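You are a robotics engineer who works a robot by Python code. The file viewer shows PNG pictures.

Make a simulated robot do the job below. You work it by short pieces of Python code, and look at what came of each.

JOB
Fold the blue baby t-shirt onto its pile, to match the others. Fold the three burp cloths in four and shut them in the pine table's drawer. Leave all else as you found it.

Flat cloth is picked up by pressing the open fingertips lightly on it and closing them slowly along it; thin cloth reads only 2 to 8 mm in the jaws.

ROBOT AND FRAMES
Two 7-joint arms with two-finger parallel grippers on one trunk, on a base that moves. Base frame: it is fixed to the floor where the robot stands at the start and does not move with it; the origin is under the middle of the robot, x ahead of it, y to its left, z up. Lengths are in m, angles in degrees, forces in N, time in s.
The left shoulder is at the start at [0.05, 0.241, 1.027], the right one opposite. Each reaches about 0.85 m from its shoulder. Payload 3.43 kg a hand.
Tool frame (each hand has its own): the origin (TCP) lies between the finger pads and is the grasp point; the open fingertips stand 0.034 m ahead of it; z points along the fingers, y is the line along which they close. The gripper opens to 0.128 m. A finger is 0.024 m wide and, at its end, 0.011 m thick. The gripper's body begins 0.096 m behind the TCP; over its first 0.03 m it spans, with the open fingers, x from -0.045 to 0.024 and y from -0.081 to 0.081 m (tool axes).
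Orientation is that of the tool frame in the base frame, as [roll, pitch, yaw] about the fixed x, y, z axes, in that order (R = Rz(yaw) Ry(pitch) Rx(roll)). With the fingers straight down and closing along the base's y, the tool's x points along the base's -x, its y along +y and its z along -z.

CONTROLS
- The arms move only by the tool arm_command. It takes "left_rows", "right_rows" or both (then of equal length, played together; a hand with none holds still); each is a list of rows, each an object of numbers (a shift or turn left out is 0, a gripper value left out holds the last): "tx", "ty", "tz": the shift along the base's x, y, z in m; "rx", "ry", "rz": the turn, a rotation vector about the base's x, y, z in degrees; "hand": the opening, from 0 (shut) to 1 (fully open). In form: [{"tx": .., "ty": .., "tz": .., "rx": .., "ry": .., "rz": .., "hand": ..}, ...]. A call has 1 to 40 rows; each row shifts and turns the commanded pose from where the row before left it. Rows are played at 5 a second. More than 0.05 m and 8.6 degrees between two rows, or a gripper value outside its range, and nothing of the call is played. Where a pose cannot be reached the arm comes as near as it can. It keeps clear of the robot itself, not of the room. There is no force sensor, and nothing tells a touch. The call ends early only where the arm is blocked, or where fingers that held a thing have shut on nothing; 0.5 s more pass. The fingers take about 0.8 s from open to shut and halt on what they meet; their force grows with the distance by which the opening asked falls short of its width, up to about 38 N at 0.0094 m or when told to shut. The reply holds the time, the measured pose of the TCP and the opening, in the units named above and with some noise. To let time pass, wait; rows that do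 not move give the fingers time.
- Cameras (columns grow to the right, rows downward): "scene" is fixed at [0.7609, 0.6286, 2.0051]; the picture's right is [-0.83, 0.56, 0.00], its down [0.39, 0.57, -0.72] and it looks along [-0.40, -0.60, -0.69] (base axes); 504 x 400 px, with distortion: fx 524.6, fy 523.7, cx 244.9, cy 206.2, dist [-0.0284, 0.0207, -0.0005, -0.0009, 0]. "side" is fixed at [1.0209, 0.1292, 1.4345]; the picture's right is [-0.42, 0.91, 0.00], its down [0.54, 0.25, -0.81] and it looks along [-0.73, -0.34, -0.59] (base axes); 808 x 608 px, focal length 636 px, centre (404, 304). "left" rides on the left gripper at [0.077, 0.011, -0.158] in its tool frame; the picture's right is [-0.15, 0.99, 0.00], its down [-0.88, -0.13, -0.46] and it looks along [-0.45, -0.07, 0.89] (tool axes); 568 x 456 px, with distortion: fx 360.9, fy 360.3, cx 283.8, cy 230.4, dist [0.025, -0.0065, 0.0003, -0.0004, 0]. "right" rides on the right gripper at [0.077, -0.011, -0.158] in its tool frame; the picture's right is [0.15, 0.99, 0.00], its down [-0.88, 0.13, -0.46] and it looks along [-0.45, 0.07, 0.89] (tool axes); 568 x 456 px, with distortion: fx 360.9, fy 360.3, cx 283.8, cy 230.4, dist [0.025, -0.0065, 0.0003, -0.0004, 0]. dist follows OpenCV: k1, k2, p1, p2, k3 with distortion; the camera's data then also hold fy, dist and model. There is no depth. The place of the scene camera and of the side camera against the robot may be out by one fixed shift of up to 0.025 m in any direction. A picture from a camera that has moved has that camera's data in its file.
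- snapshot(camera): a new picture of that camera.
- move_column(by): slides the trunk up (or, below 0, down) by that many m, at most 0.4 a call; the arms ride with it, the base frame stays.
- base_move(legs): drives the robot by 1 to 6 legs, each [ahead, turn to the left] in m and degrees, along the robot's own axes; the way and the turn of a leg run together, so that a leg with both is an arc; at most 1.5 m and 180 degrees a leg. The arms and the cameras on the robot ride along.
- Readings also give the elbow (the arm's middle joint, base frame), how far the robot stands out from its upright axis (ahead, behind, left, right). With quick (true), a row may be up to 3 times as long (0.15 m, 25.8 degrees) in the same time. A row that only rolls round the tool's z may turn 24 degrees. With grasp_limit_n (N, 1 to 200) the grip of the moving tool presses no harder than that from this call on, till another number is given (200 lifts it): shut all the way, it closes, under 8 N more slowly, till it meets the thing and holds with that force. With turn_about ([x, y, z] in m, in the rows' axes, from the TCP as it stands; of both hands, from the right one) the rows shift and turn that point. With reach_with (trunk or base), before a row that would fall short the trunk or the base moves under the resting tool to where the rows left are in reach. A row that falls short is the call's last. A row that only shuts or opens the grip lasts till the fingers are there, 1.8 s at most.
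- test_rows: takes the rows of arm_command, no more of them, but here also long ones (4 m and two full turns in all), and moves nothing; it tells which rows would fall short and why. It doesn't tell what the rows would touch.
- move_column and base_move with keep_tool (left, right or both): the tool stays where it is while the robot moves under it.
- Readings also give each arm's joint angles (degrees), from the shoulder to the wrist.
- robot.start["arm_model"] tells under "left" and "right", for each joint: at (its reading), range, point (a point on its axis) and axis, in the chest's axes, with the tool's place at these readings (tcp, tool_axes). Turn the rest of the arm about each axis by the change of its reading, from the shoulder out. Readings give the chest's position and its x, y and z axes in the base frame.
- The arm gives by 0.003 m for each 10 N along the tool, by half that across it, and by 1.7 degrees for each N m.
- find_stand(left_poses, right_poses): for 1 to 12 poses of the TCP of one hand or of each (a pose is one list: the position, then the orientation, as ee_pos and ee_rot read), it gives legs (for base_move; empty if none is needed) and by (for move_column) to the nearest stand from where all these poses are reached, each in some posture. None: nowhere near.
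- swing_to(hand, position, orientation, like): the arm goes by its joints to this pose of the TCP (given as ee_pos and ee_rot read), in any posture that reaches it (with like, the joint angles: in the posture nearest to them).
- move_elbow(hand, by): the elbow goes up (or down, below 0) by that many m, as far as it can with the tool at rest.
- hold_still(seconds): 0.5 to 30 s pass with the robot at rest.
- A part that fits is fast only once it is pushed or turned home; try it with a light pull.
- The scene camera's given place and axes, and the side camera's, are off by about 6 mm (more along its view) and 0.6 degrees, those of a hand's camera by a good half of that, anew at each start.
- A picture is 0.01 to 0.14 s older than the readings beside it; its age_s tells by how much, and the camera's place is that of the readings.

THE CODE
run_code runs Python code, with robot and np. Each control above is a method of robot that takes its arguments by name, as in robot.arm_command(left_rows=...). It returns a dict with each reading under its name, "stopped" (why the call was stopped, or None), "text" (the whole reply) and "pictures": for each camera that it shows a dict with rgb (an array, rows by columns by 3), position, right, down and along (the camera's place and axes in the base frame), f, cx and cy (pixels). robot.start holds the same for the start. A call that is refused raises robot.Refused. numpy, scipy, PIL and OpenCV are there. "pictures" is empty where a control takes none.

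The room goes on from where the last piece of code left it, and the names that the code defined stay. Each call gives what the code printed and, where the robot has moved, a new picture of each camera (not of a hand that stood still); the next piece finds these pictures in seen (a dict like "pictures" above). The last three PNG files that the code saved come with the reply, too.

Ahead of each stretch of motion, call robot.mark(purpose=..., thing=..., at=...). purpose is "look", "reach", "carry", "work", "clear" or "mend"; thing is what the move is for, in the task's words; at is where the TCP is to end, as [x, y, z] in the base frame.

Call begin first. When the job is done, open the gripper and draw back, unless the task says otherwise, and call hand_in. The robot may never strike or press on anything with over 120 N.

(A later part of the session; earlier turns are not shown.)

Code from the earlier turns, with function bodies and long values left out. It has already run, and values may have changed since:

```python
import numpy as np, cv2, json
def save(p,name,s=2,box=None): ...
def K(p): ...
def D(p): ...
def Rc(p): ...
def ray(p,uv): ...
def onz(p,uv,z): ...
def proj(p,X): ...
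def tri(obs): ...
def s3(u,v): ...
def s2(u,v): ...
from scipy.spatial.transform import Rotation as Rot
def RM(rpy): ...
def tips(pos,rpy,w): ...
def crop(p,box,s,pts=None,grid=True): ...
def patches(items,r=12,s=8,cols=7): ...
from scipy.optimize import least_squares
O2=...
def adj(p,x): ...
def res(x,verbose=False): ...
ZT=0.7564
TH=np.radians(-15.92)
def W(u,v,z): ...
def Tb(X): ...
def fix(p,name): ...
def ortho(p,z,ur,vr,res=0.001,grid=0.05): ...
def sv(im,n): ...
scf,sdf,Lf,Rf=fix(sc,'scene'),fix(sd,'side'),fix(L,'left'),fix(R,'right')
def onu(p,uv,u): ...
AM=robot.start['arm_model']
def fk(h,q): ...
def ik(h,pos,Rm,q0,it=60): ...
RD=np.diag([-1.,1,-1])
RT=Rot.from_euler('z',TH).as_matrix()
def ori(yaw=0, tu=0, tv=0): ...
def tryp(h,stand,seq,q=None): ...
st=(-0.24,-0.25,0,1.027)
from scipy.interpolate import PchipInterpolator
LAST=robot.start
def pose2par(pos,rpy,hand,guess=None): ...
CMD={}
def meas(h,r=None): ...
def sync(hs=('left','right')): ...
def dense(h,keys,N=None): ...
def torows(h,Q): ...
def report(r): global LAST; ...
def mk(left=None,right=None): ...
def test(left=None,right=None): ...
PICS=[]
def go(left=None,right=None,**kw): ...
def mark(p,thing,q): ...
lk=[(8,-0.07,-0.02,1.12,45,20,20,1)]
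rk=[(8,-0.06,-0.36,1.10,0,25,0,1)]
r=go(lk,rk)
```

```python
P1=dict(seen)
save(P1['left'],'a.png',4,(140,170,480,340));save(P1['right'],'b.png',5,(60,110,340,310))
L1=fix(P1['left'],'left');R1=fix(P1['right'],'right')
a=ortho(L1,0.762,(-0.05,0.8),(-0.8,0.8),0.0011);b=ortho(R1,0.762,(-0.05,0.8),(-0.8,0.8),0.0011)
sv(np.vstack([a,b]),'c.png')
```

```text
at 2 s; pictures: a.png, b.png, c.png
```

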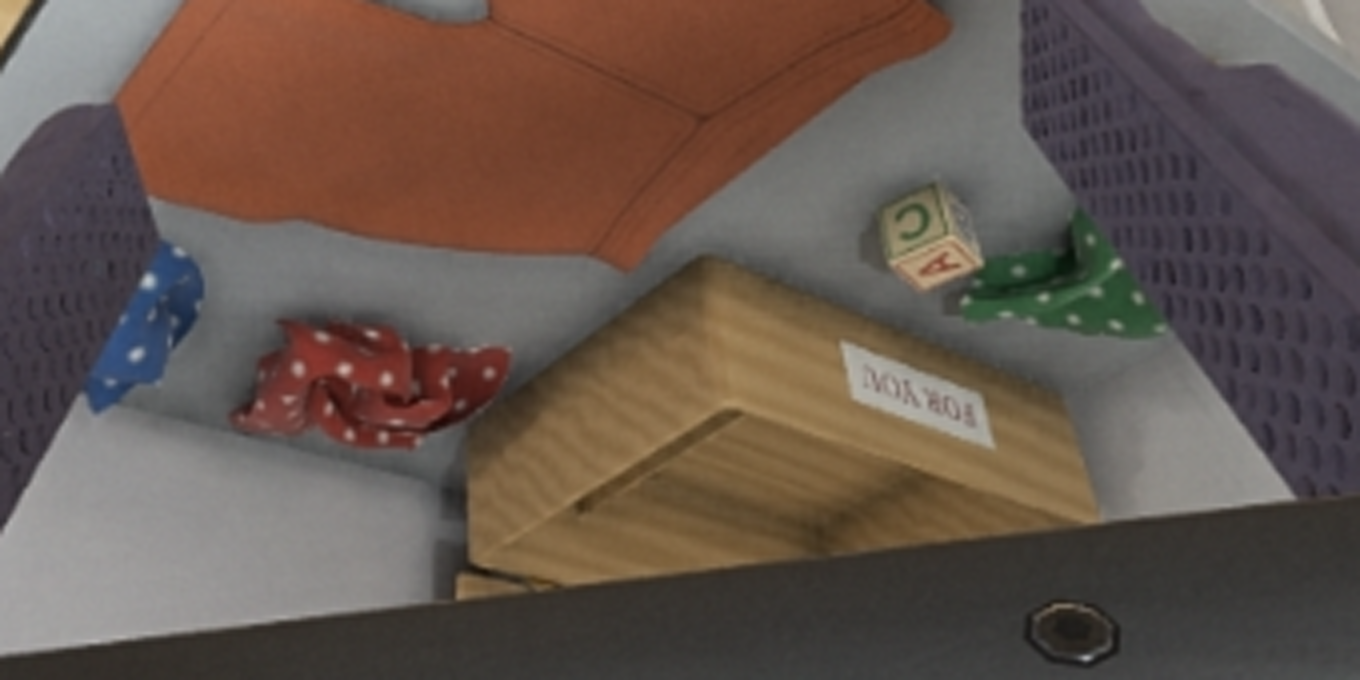

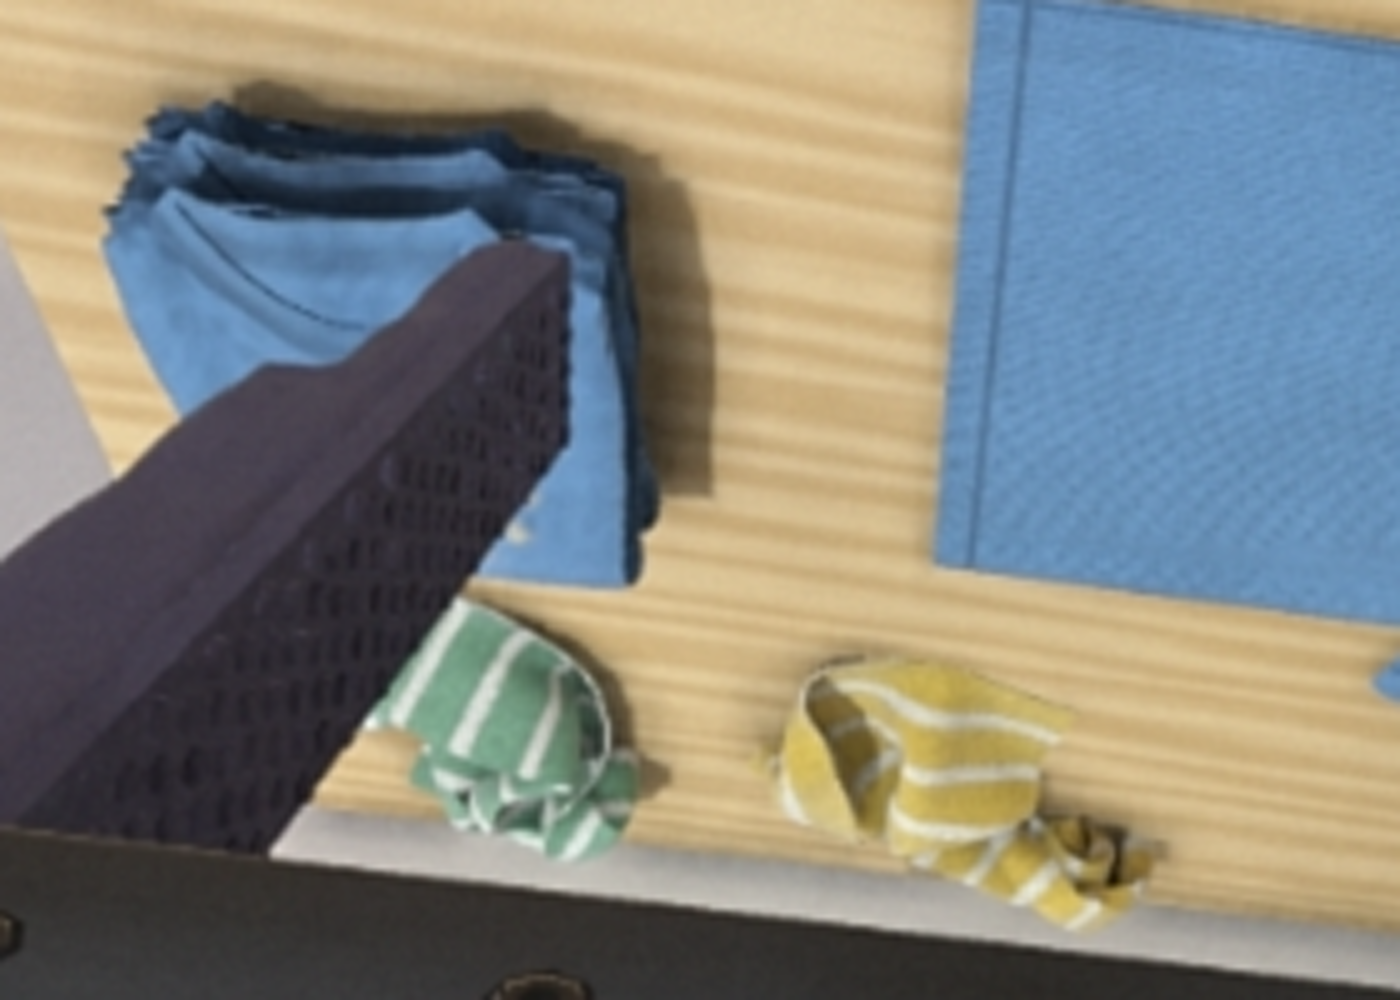

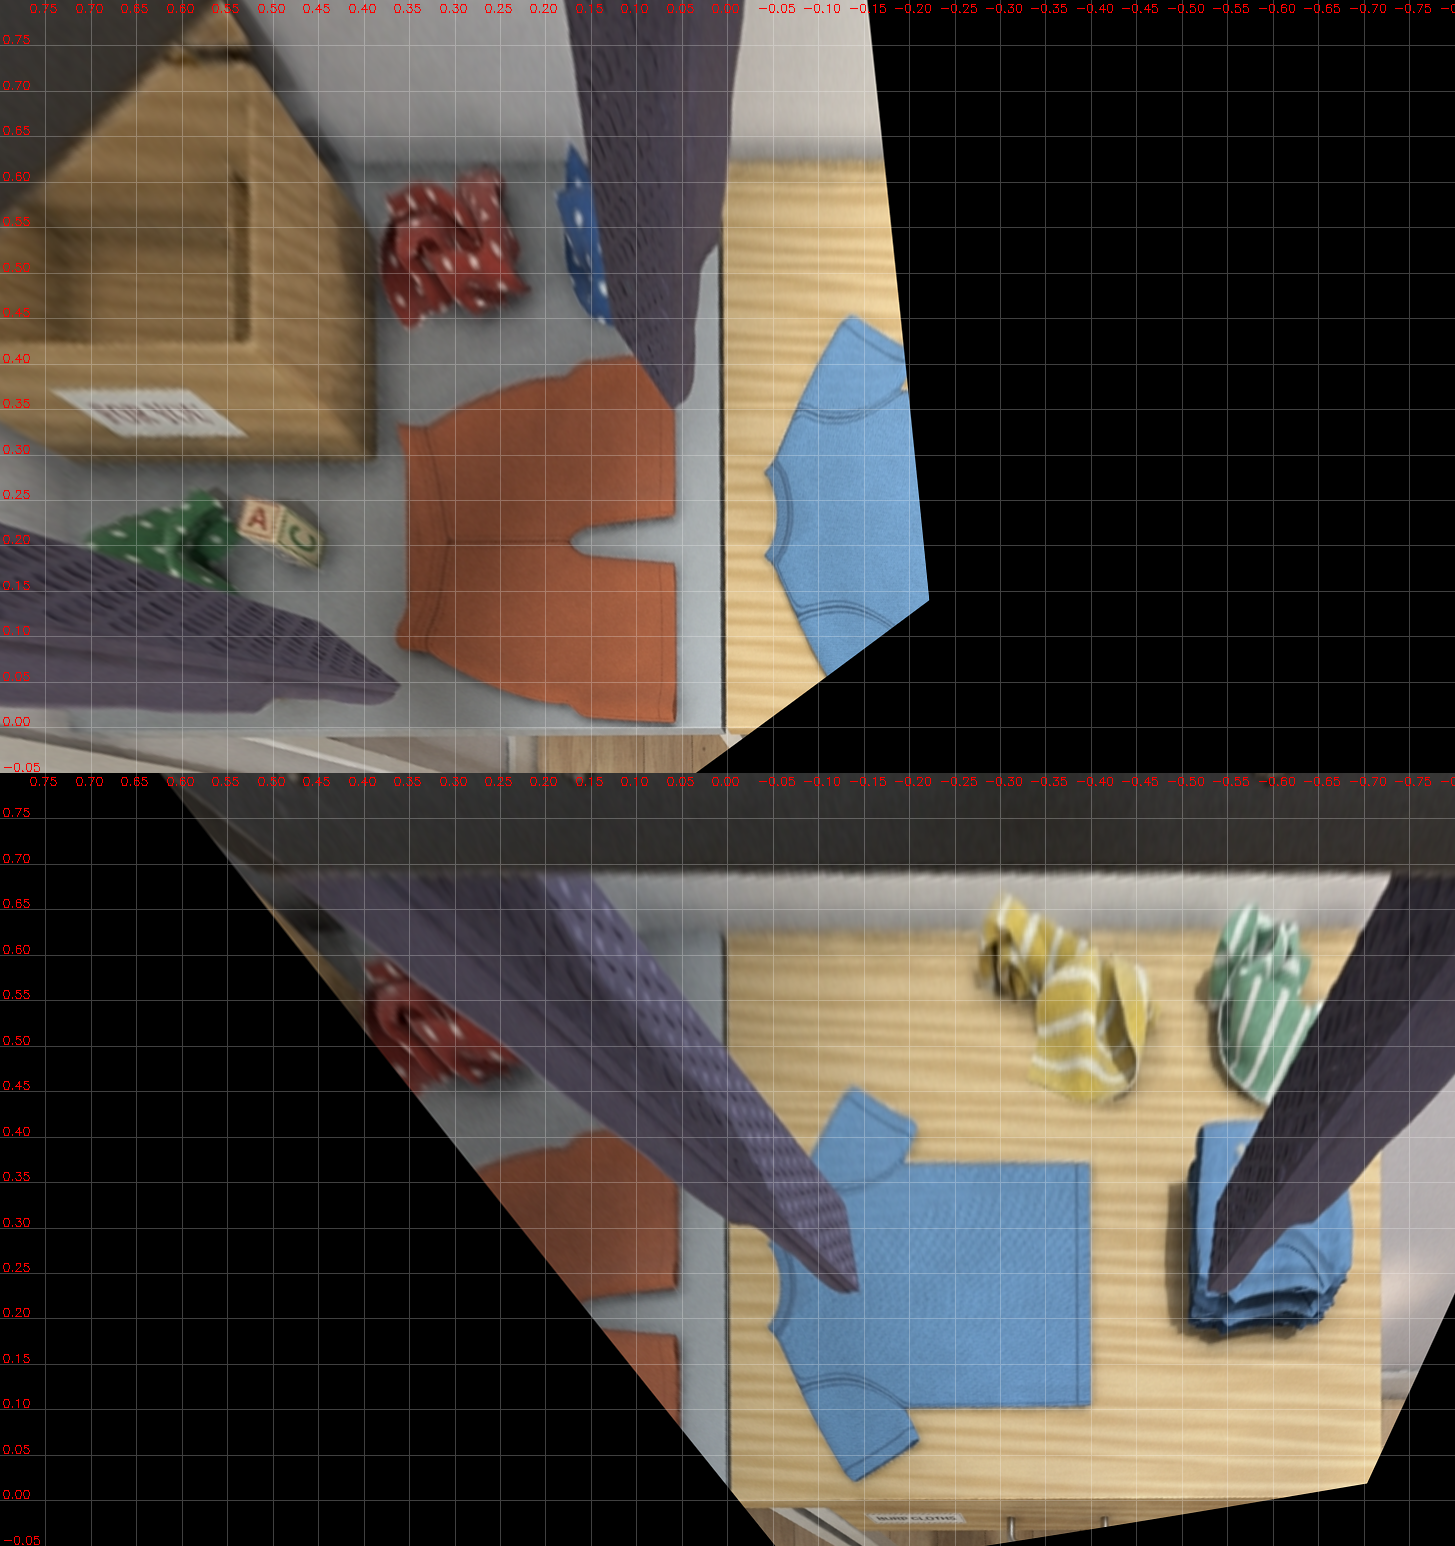

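```python
sd1=fix(P1['side'],'side');sc1=fix(P1['scene'],'scene')
sv(crop(sd1,(420,200,720,580),3),'a.png');sv(crop(sc1,(230,230,430,400),6),'b.png')
def sym(p,a,b):
    f=lambda x:np.r_[proj(p,[x[0],-x[1],x[2]])[0]-a,proj(p,[x[0],x[1],x[2]])[0]-b]
    s=least_squares(f,[0.1,0.1,0.8]);return s.x,s.fun
print(sym(sd1,np.array((481.5,273)),np.array((599,309))))
```

```text
(array([0.261 , 0.0859, 0.9147]), array([-0.8848,  3.6458,  0.8305, -3.4222]))
at 2 s; pictures: a.png, b.png
```

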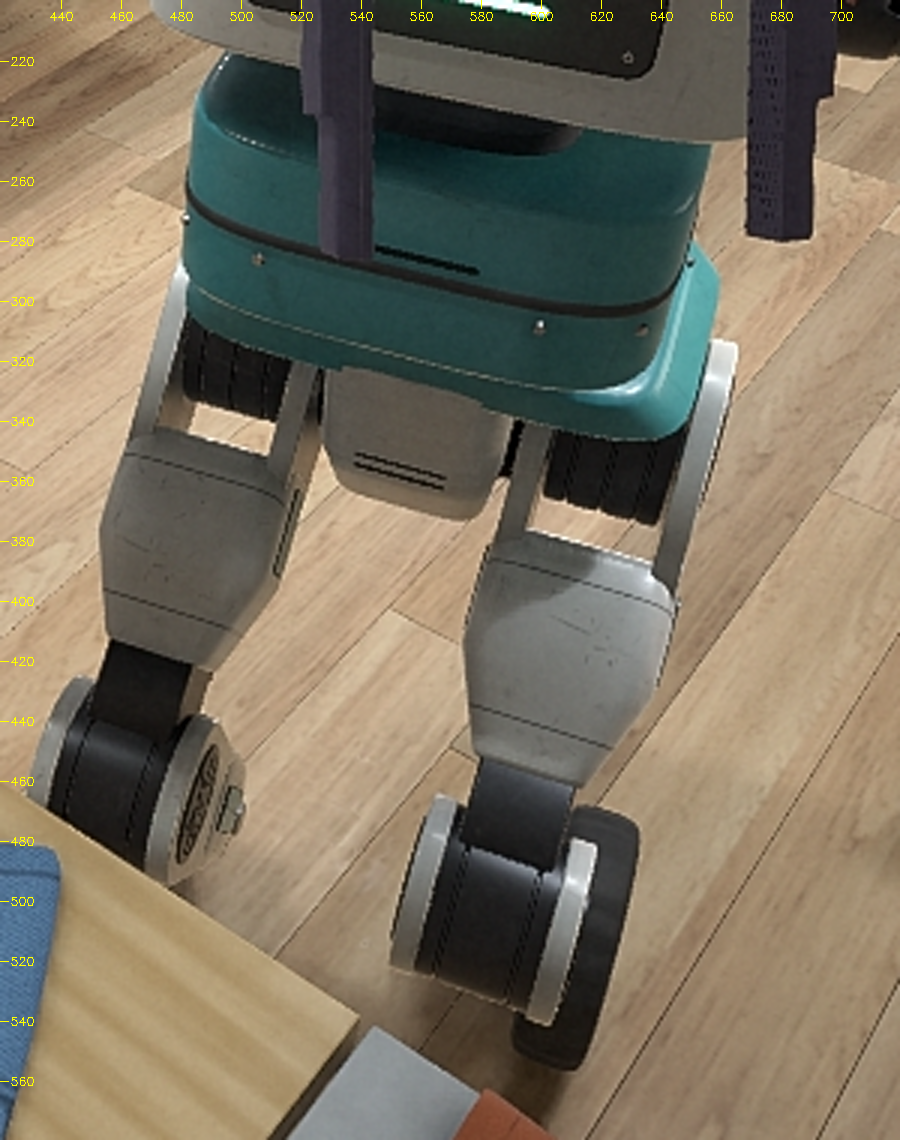

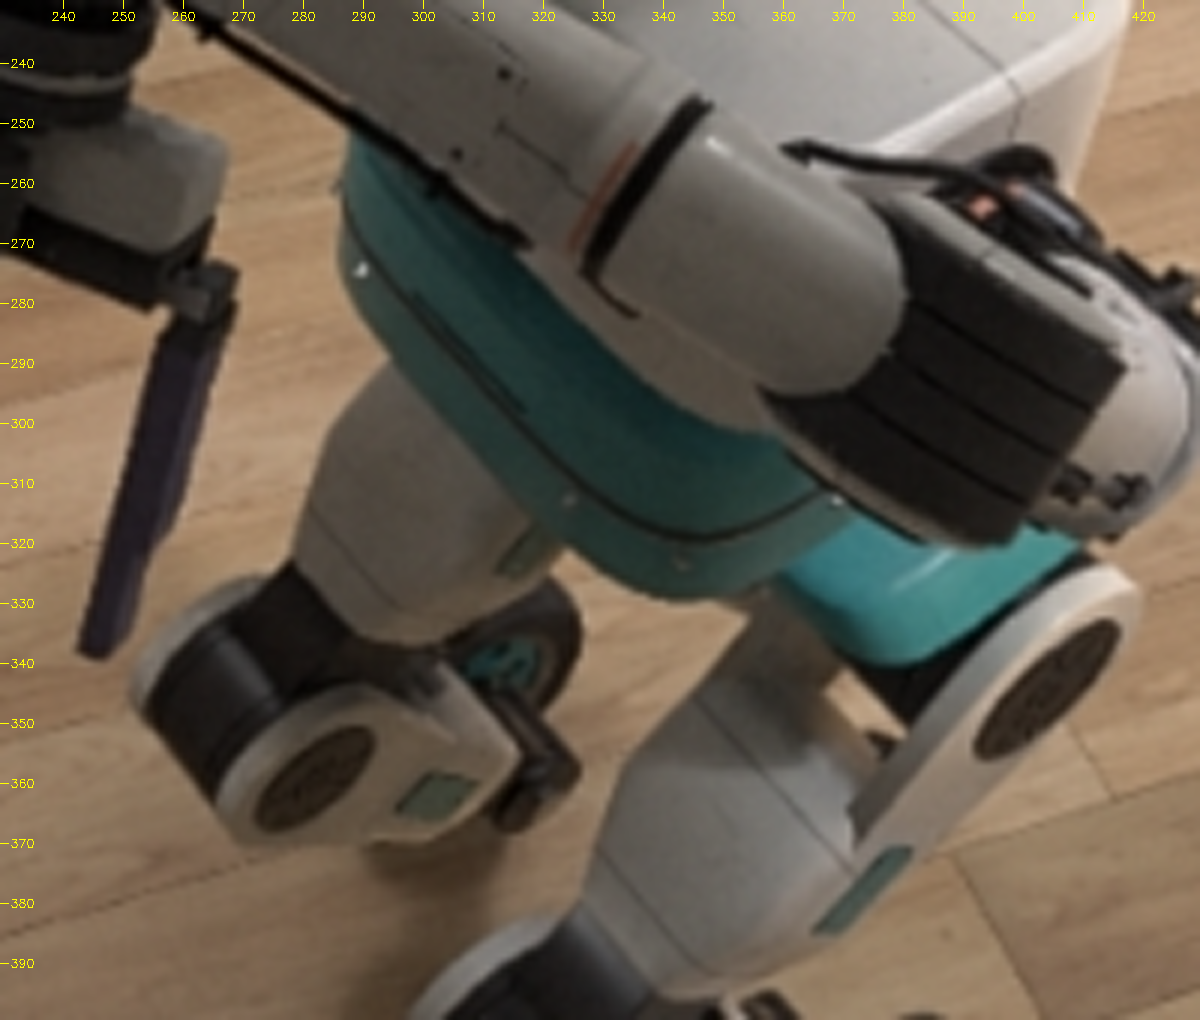

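```python
print(tri([(sd1,(505.5,286)),(sc1,(290,274.5))]),tri([(sd1,(599.5,308.5)),(sc1,(324.5,312.5))]),tri([(sd1,(600,417)),(sc1,(332,380))]))
for st in[(-0.23,-0.29,0,1.027),(-0.23,-0.29,0,1.10)]:
    print(st)
    tryp('left',st,[(0.04,-0.148,0.79,90,0,0),(0.16,-0.148,0.89,90,-15,0),(0.275,-0.148,0.80,90,-30,0),(0.43,-0.148,0.79,90,0,0),(0.2,-0.148,0.8,90,30,0)])
    tryp('right',st,[(0.12,-0.383,0.79,-90,0,0),(0.20,-0.383,0.80,-90,-45,0),(0.35,-0.383,0.79,-90,0,0),(0.27,-0.383,0.8,-90,45,0)])
```

```text
(array([ 0.1374, -0.0772,  0.8247]), [0.0006, 0.0006]) (array([0.1402, 0.0785, 0.8278]), [0.001, 0.001]) (array([0.1281, 0.135 , 0.5743]), [0.0173, 0.0173])
(-0.23, -0.29, 0, 1.027)
left (0.04, -0.148, 0.79, 90, 0, 0) err 0.000 0.0 [ 111.   41. -111.  141.  -85.   74.    6.] elb [0.28 0.43 0.08] wr [ 0.27  0.14 -0.  ]
left (0.16, -0.148, 0.89, 90, -15, 0) err 0.000 0.0 [ 114.   34. -104.  100.  -58.   93.  -27.] elb [0.3 0.4 0.1] wr [0.45 0.14 0.09]
left (0.275, -0.148, 0.8, 90, -30, 0) err 0.000 0.0 [  94.   10. -109.   43.  -58.  107.  -58.] elb [0.36 0.28 0.02] wr [ 0.62  0.14 -0.02]
left (0.43, -0.148, 0.79, 90, 0, 0) err 0.006 0.5 [  91.   -3. -100.   14.  -80.   88.  -74.] elb [0.36 0.21 0.  ] wr [ 0.65  0.14 -0.  ]
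left (0.2, -0.148, 0.8, 90, 30, 0) err 0.000 0.0 [ 101.   42. -107.  133. -121.   79.    6.] elb [0.29 0.43 0.04] wr [ 0.31  0.14 -0.02]
right (0.12, -0.383, 0.79, -90, 0, 0) err 0.000 0.0 [ 107.   31. -107.  121.  -82.   75.   -3.] elb [ 0.32 -0.38  0.07] wr [ 0.35 -0.09 -0.  ]
right (0.2, -0.383, 0.8, -90, -45, 0) err 0.000 0.0 [  92.    8. -110.   50.  -46.  111.  -48.] elb [ 0.36 -0.27  0.  ] wr [ 0.6  -0.09 -0.06]
right (0.35, -0.383, 0.79, -90, 0, 0) err 0.000 0.0 [  98.   12. -105.   59.  -77.   82.  -45.] elb [ 0.35 -0.29  0.03] wr [ 0.58 -0.09 -0.  ]
right (0.27, -0.383, 0.8, -90, 45, 0) err 0.000 0.0 [ 102.   28. -115.  123. -138.   77.   18.] elb [ 0.33 -0.37  0.05] wr [ 0.33 -0.09 -0.06]
(-0.23, -0.29, 0, 1.1)
left (0.04, -0.148, 0.79, 90, 0, 0) err 0.000 0.0 [  98.   40. -116.  139. -102.   72.   10.] elb [0.3  0.42 0.02] wr [ 0.27  0.14 -0.07]
left (0.16, -0.148, 0.89, 90, -15, 0) err 0.000 0.0 [ 104.   35. -104.  102.  -67.   88.  -26.] elb [0.31 0.4  0.06] wr [0.45 0.14 0.02]
left (0.275, -0.148, 0.8, 90, -30, 0) err 0.000 0.0 [  86.    8. -106.   38.  -65.  103.  -61.] elb [ 0.36  0.27 -0.03] wr [ 0.62  0.14 -0.1 ]
left (0.43, -0.148, 0.79, 90, 0, 0) err 0.011 0.4 [  83.   -7. -100.    4.  -81.   83.  -79.] elb [ 0.35  0.18 -0.04] wr [ 0.65  0.14 -0.07]
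left (0.2, -0.148, 0.8, 90, 30, 0) err 0.713 159.6 [  -5.  -21. -110.    4.  -93.   91. -170.] elb [ 0.02  0.11 -0.28] wr [-0.01  0.   -0.56]
right (0.12, -0.383, 0.79, -90, 0, 0) err 0.000 0.0 [  95.   30. -110.  119.  -95.   73.   -0.] elb [ 0.33 -0.38  0.02] wr [ 0.35 -0.09 -0.07]
right (0.2, -0.383, 0.8, -90, -45, 0) err 0.000 0.0 [  83.    5. -108.   43.  -54.  109.  -52.] elb [ 0.36 -0.25 -0.04] wr [ 0.6  -0.09 -0.13]
right (0.35, -0.383, 0.79, -90, 0, 0) err 0.000 0.0 [  89.   12. -104.   57.  -83.   77.  -45.] elb [ 0.36 -0.28 -0.01] wr [ 0.58 -0.09 -0.07]
right (0.27, -0.383, 0.8, -90, 45, 0) err 0.000 0.0 [  90.   27. -117.  119. -150.   76.   20.] elb [ 0.33 -0.37 -0.01] wr [ 0.33 -0.09 -0.13]
at 2 s; pictures: none, as the robot has not moved
```

```python
def bpose(r=None):
    b=(r or LAST)['robot x, y, heading'];p=Tb([b[0],b[1],0]);return np.array([p[0],p[1],b[2]-np.degrees(TH)])
def simlegs(p,legs):
    u,v,h=p
    for d,t in legs:
        a=np.radians(t);c=d if abs(a)<1e-6 else d*np.sin(a/2)/(a/2)
        u+=c*np.cos(np.radians(h)+a/2);v+=c*np.sin(np.radians(h)+a/2);h+=t
    return np.array([u,v,h])
def drive(legs,**kw):
    global LAST
    r=robot.base_move(legs=[[float(a),float(b)] for a,b in legs],**kw);LAST=r;sync();report(r);return r
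tg=np.array([-0.225,-0.29,-3.])
s=least_squares(lambda x:(simlegs(bpose(),[[0,x[0]],[x[1],x[2]]])-tg)*[1,1,0.01],[-30,0.25,10]).x;print(s)
mark('reach','blue baby t-shirt',(0.2,-0.2,1.1))
r=drive([[0,s[0]],[s[1],s[2]]])
```

```text
[-35.6835   0.2716  16.9635]
t 6.0 stopped None
left uvz [ 0.2412 -0.2185  1.1199] ang [26.2 25.2 12.5] w 0.128 d [0. 0. 0.] q [139.9, 15.8, -98.6, 83.9, -71.5, 103.3, -88.1]
right uvz [ 0.1427 -0.5428  1.0998] ang [-18.7  23.7  -7.9] w 0.128 d [0. 0. 0.] q [142.4, 50.0, -92.0, 112.8, -68.3, 106.8, -101.4]
base [-0.2223 -0.2888] -2.9 chest z 1.0275
at 6 s; pictures: scene, right, left, side
```

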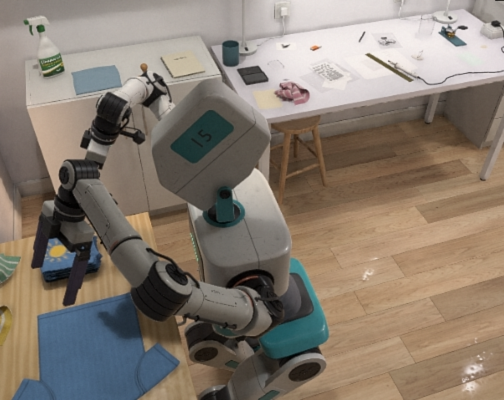

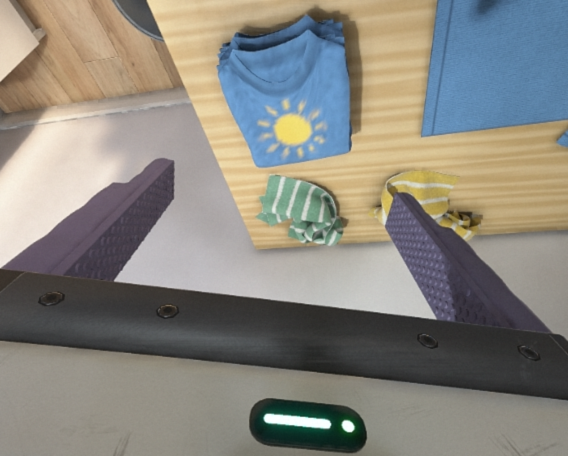

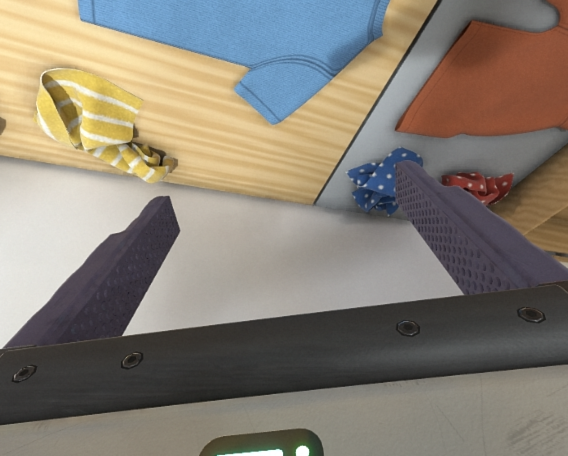

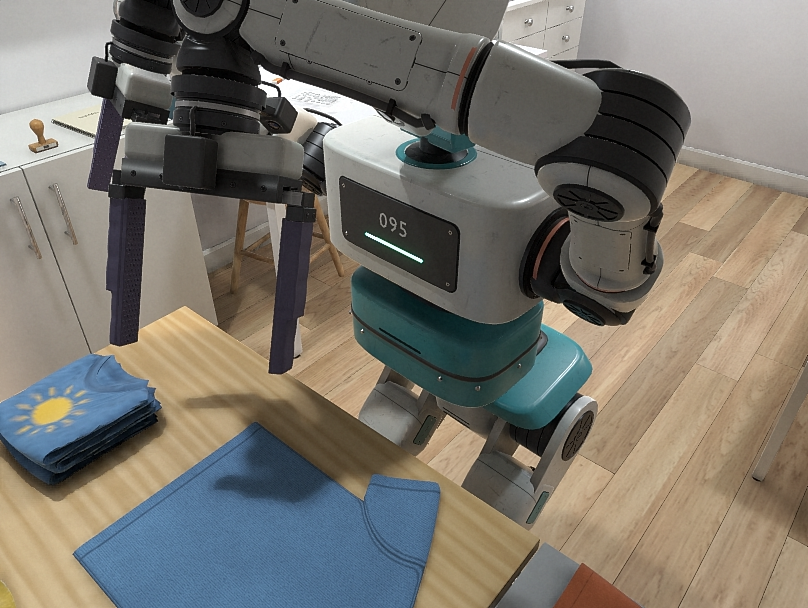

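```python
P2=dict(seen);L2=fix(P2['left'],'left');R2=fix(P2['right'],'right')
a=ortho(L2,0.762,(0.15,0.7),(-0.75,0.45),0.0008);b=ortho(R2,0.762,(0.15,0.7),(-0.75,0.45),0.0008)
sv(np.vstack([a,b]),'a.png')
save(P2['left'],'b.png',5,(20,50,300,200));save(P2['right'],'c.png',5,(200,0,480,260))
print('hemF',Tb(tri([(L2,(80,20.5)),(R2,(421.5,136)),(R1,(247,223))])[0]),'sleeve',Tb(onz(L2,(274,125),0.762)))
HW=lambda w:w/0.128
lk=[(13,0.047,-0.150,0.83,90,0,0,HW(0.04))];rk=[(13,0.1235,-0.383,0.83,-90,0,0,HW(0.036))]
test(lk,rk)
```

```text
hemF [ 0.3744 -0.3974  0.7596] sleeve [ 0.4538 -0.1329  0.762 ]
every row is in reach
at 6 s; pictures: scene, side, a.png, b.png, c.png
```

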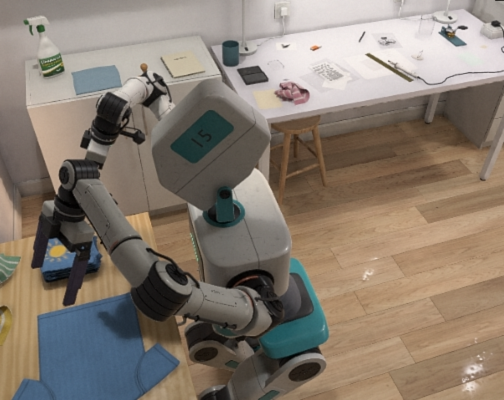

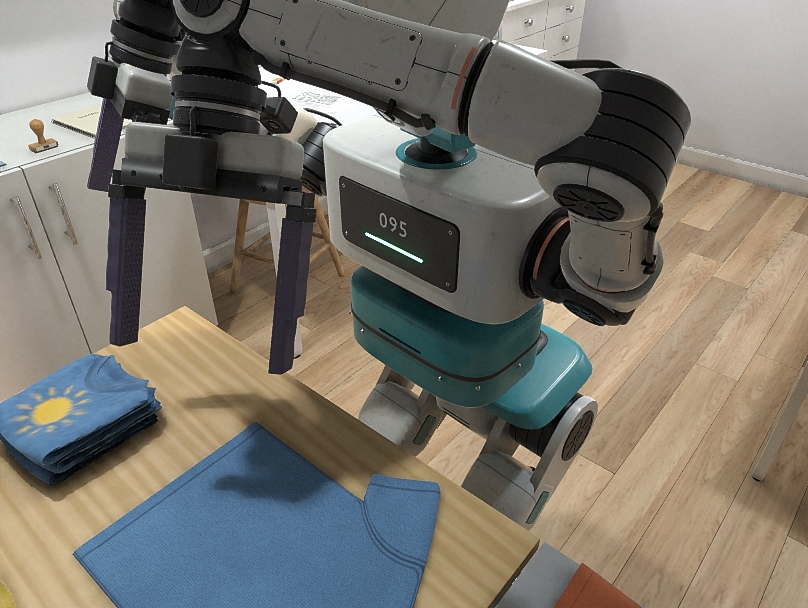

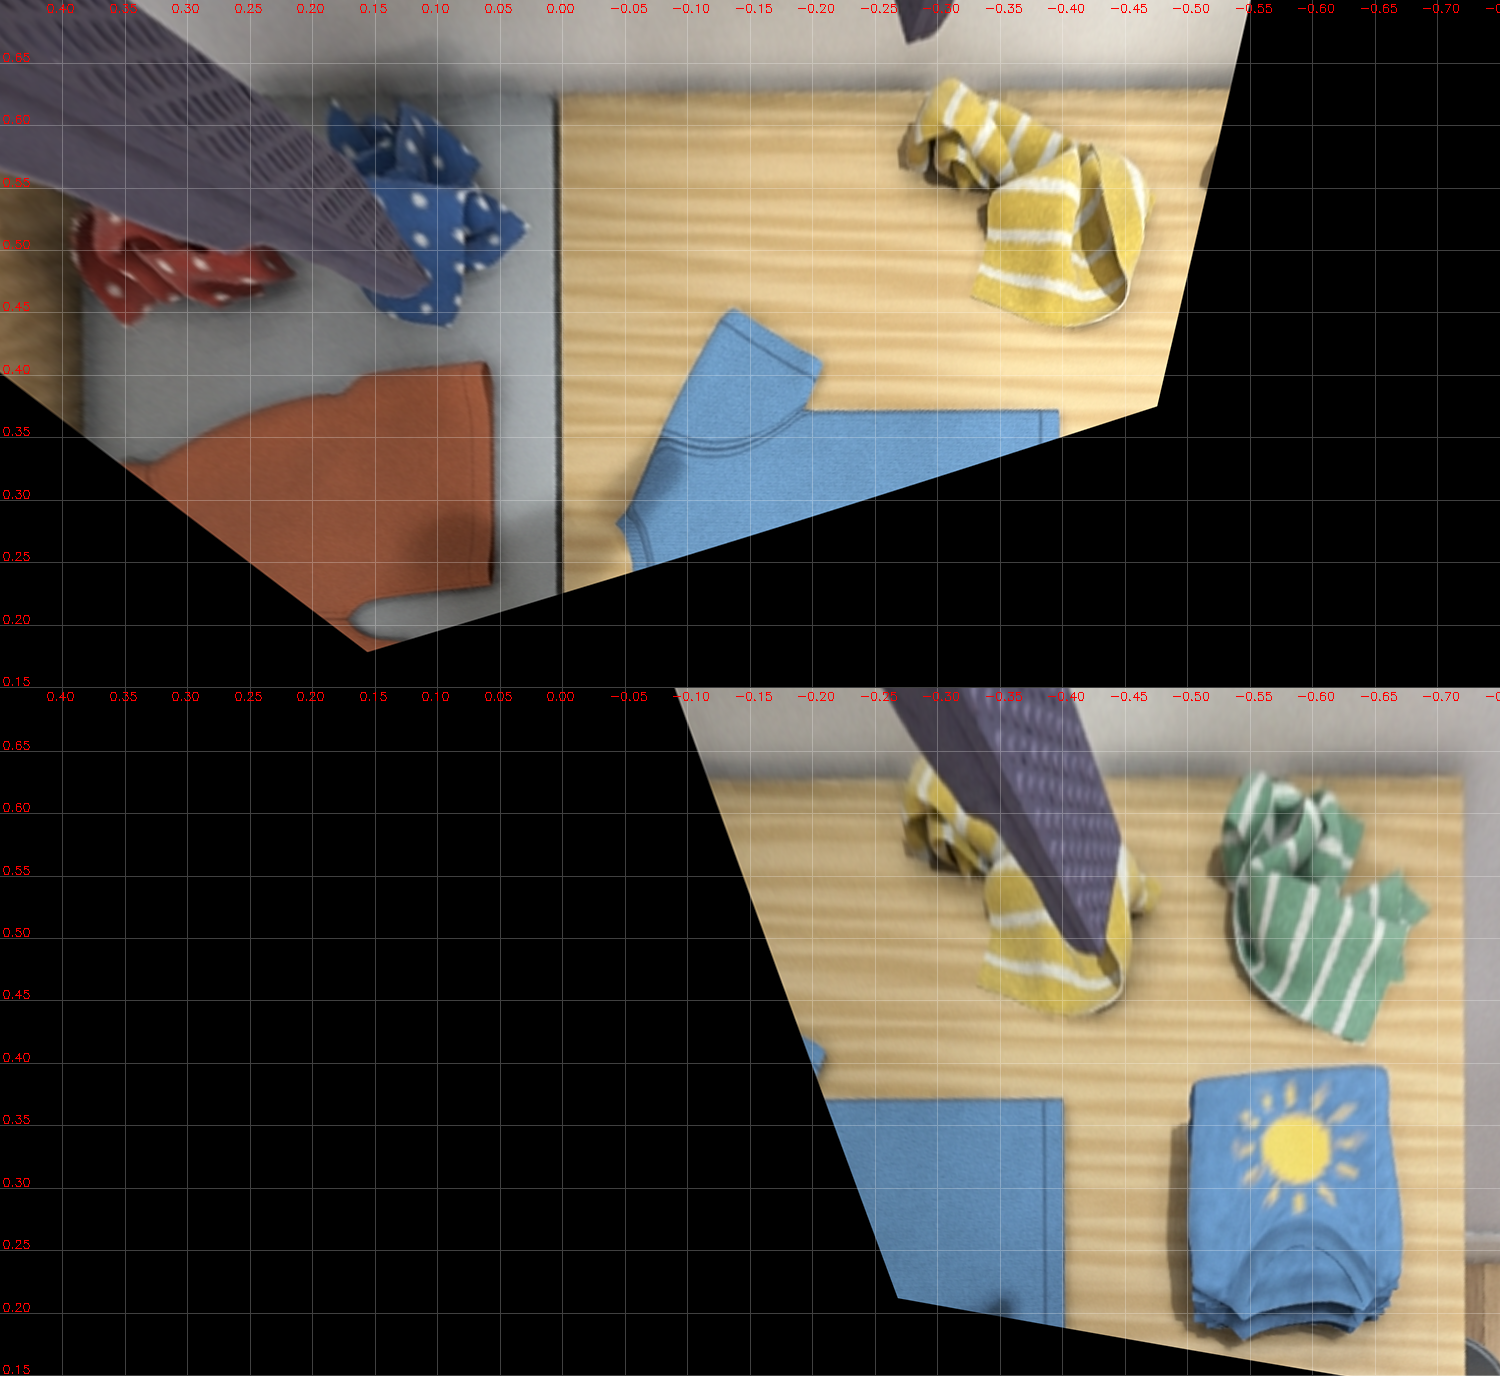

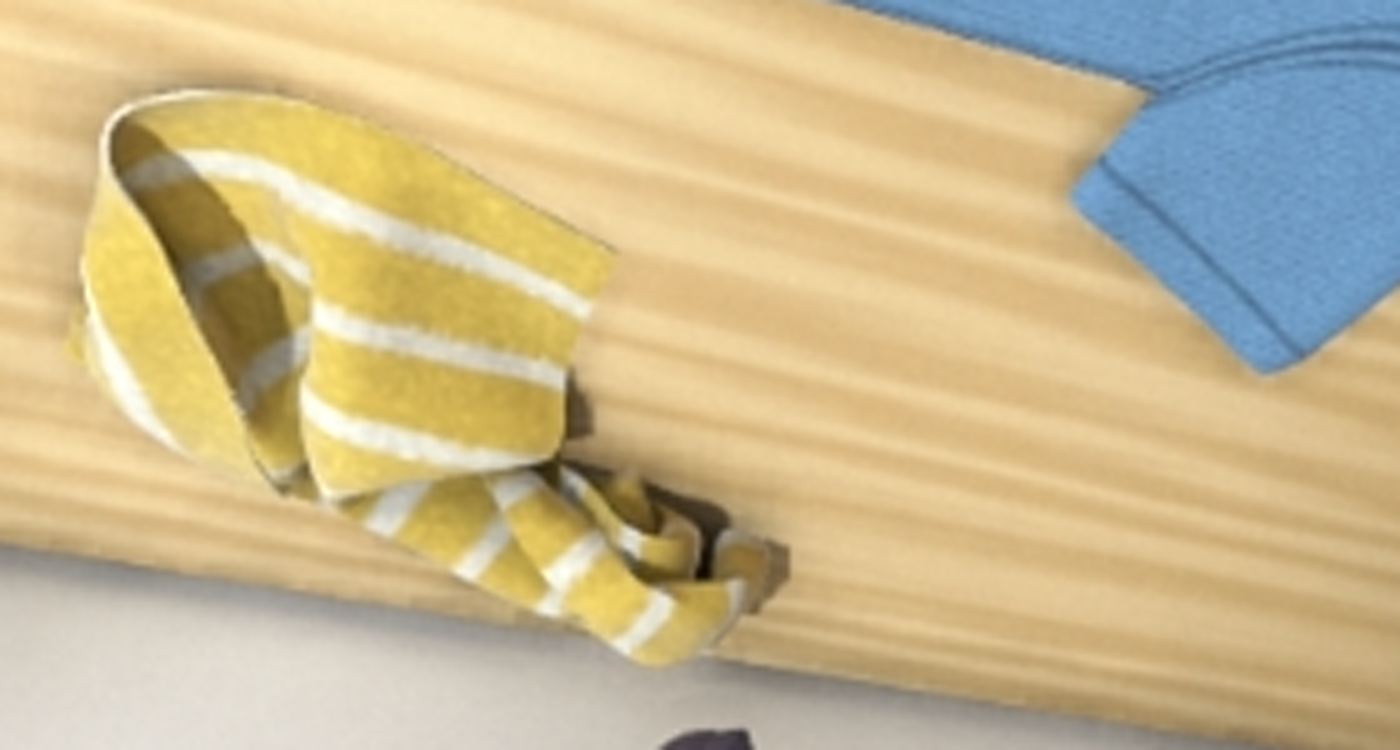

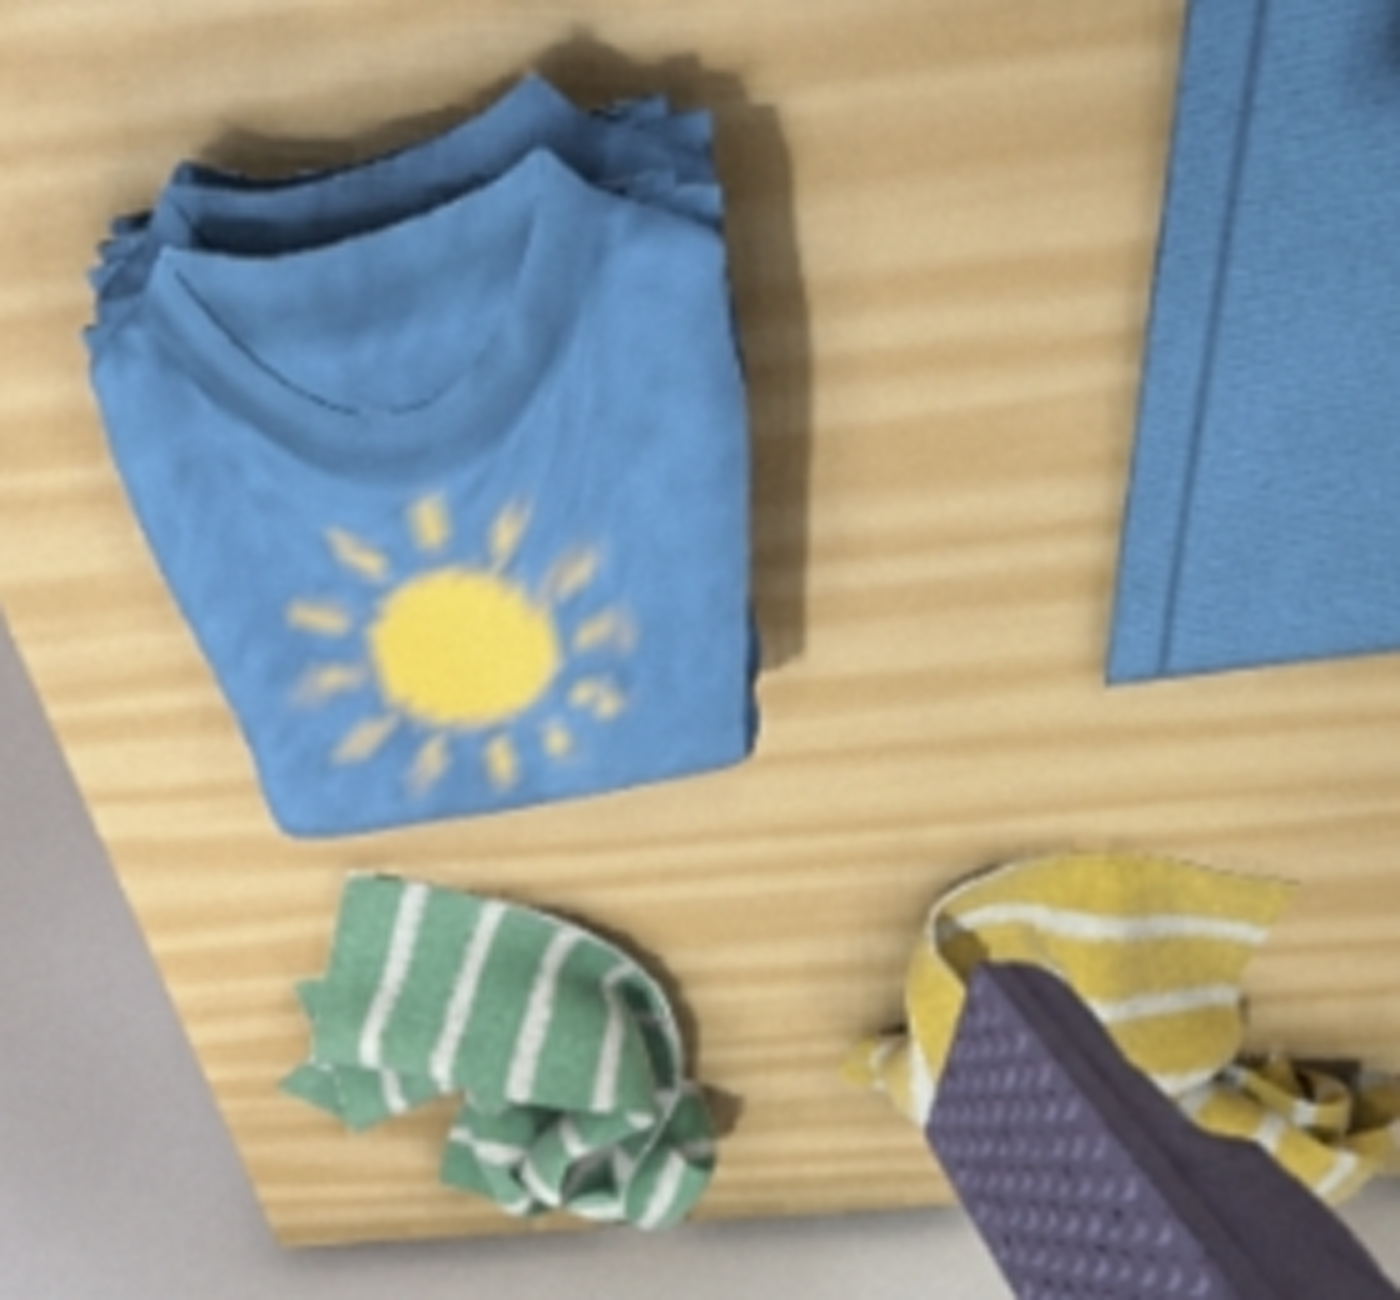

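```python
mark('reach','blue baby t-shirt',(0.047,-0.15,0.79))
lk=[(13,0.047,-0.150,0.815,90,0,0,HW(0.04))];rk=[(13,0.1235,-0.383,0.815,-90,0,0,HW(0.036))]
r=go(lk,rk)
```

```text
t 9.4 stopped None
left uvz [ 0.0471 -0.1498  0.8144] ang [89.9 -0.  -0.1] w 0.04 d [ 0.1  0.2 -0.6] q [125.6, 41.0, -119.3, 142.6, -76.5, 67.1, 4.6]
right uvz [ 0.1244 -0.3833  0.8152] ang [-90.1   0.1  -0.1] w 0.0361 d [ 0.9 -0.3  0.2] q [116.1, 25.6, -112.5, 118.7, -73.6, 70.4, -7.1]
base [-0.2218 -0.2888] -2.8 chest z 1.0277
at 9 s; pictures: scene, right, left, side
```

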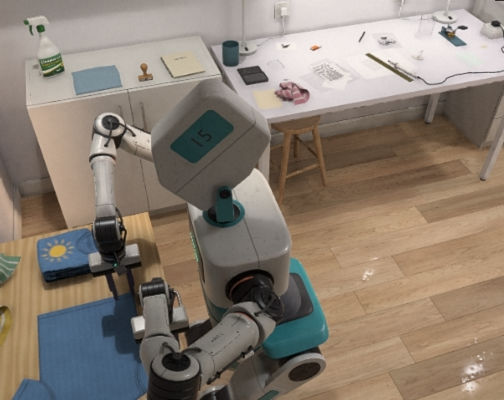

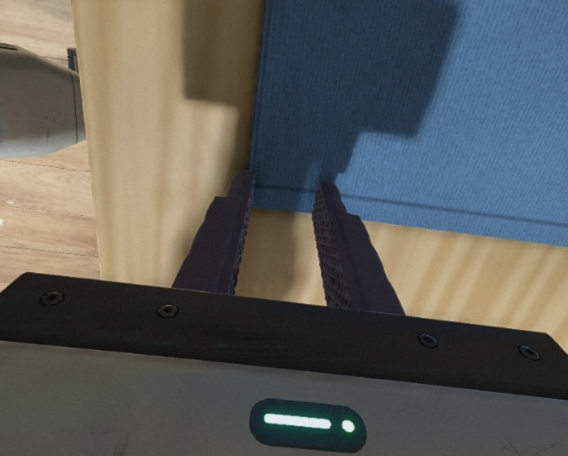

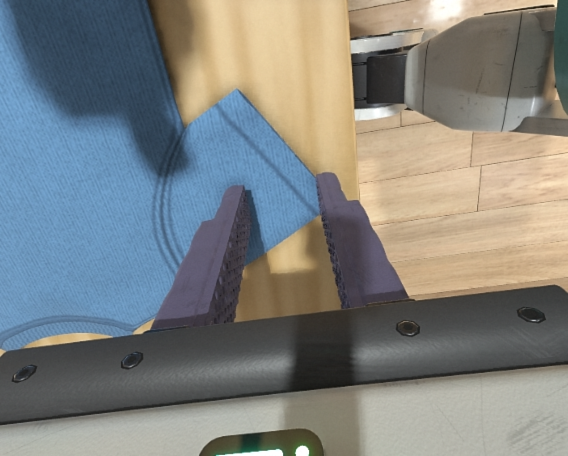

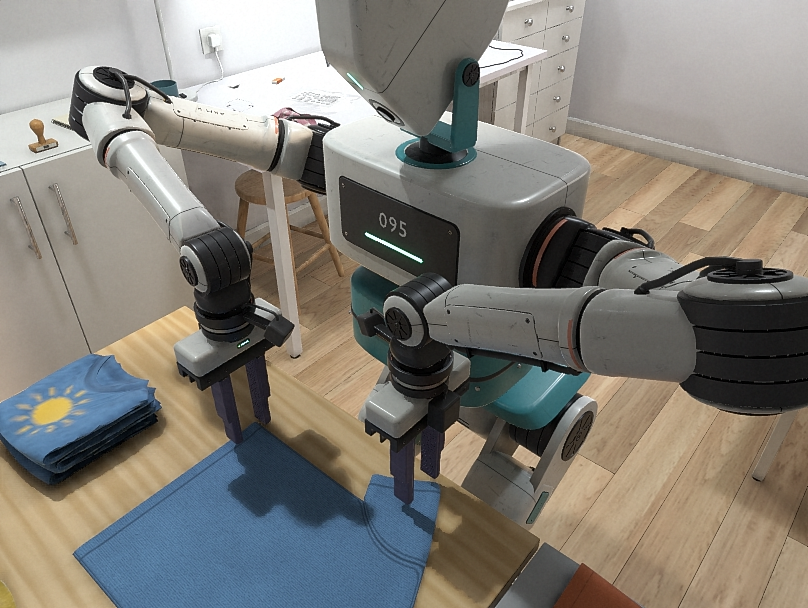

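```python
def tipsq(q):
    Rm=ori(*q[3:6]);w=q[6]*0.128;out=[]
    for s in(-1,1):
        for x_,y_ in((-0.012,0),(0.012,0),(0.012,0.011),(-0.012,0.011)):
            out.append(W(*q[:3])+Rm@np.array([x_,s*(w/2+y_),0.034]))
    return np.array(out)
def drawtips(im,p,q,s,box=(0,0),col=(255,0,0)):
    uv=(proj(p,tipsq(q))-np.array(box[:2])+.5)*s-.5
    for k in(0,4): cv2.polylines(im,[uv[k:k+4].round().astype(np.int32)],True,col,1)
    return im
def cur(): return {k:fix(v,k) for k,v in seen.items()}
C=cur();P3=C
ims=[]
for h in('left','right'):
    q=CMD[h].copy();q[2]=0.762+0.034
    box=(120,60,440,300);ims.append(drawtips(crop(C[h],box,3),C[h],q,3,box))
sv(np.vstack(ims),'a.png')
print('sl1',tri([(C['left'],(238,88.5)),(scf,O2['sl1']['sc']),(sdf,O2['sl1']['sd'])]),Tb(onz(C['left'],(238,88.5),0.765)))
print(Tb(onz(C['left'],(352,60),ZT)),Tb(onz(C['left'],(356,170),ZT)),Tb(onz(C['right'],(77,50),ZT)),Tb(onz(C['right'],(101,270),ZT)))
print(Tb(onz(C['right'],(265,2),0.76)),Tb(onz(C['right'],(251,160),0.76)),Tb(onz(C['right'],(400,224),0.76)))
```

```text
sl1 (array([ 0.5393, -0.1261,  0.7646]), [0.0007, 0.0006, 0.0002]) [ 0.0629 -0.2105  0.765 ]
[-0.0002 -0.2148  0.7564] [ 0.001  -0.1525  0.7564] [ 0.002  -0.326   0.7564] [ 0.0031 -0.4707  0.7564]
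[ 0.1007 -0.2886  0.76  ] [ 0.1023 -0.3716  0.76  ] [ 0.2064 -0.4008  0.76  ]
at 9 s; pictures: a.png
```

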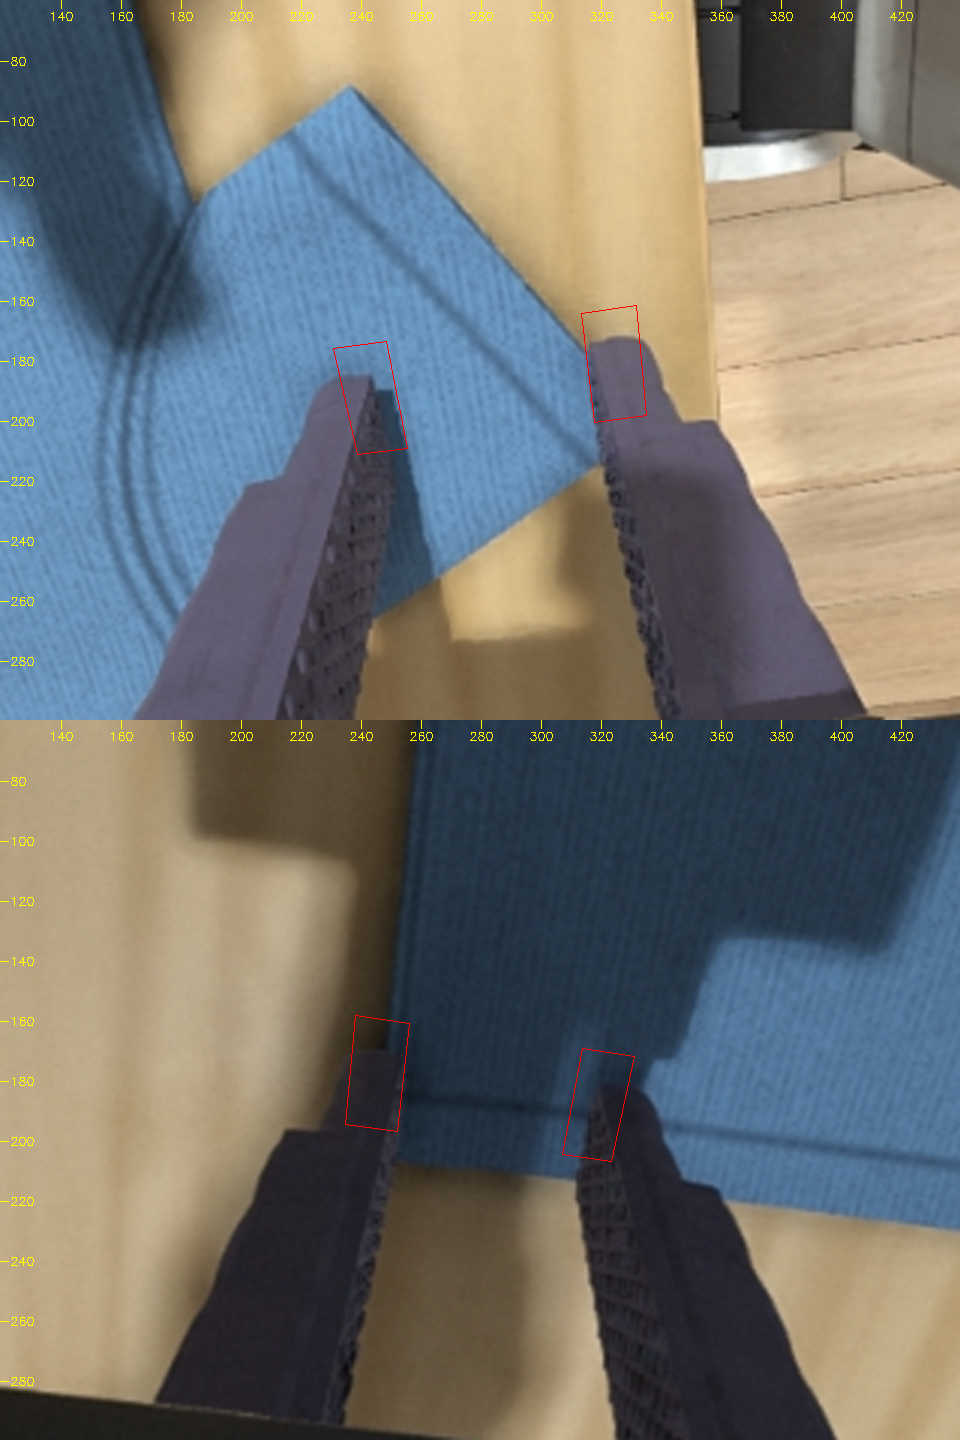

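```python
r=go([(4,0.051,-0.150,0.790)],[(4,0.1255,-0.383,0.790)])
```

```text
t 10.7 stopped None
left uvz [ 0.0502 -0.1498  0.7958] ang [89.8 -0.2 -0.1] w 0.04 d [-0.8  0.2  5.8] q [122.5, 40.3, -121.6, 141.9, -81.1, 65.5, 5.4]
right uvz [ 0.1254 -0.3829  0.7961] ang [-90.1   0.5  -0.2] w 0.0361 d [-0.1  0.1  6.1] q [113.9, 24.8, -114.1, 118.6, -76.9, 68.6, -5.9]
base [-0.2218 -0.2889] -2.8 chest z 1.0282
at 11 s; pictures: scene, right, left, side
```

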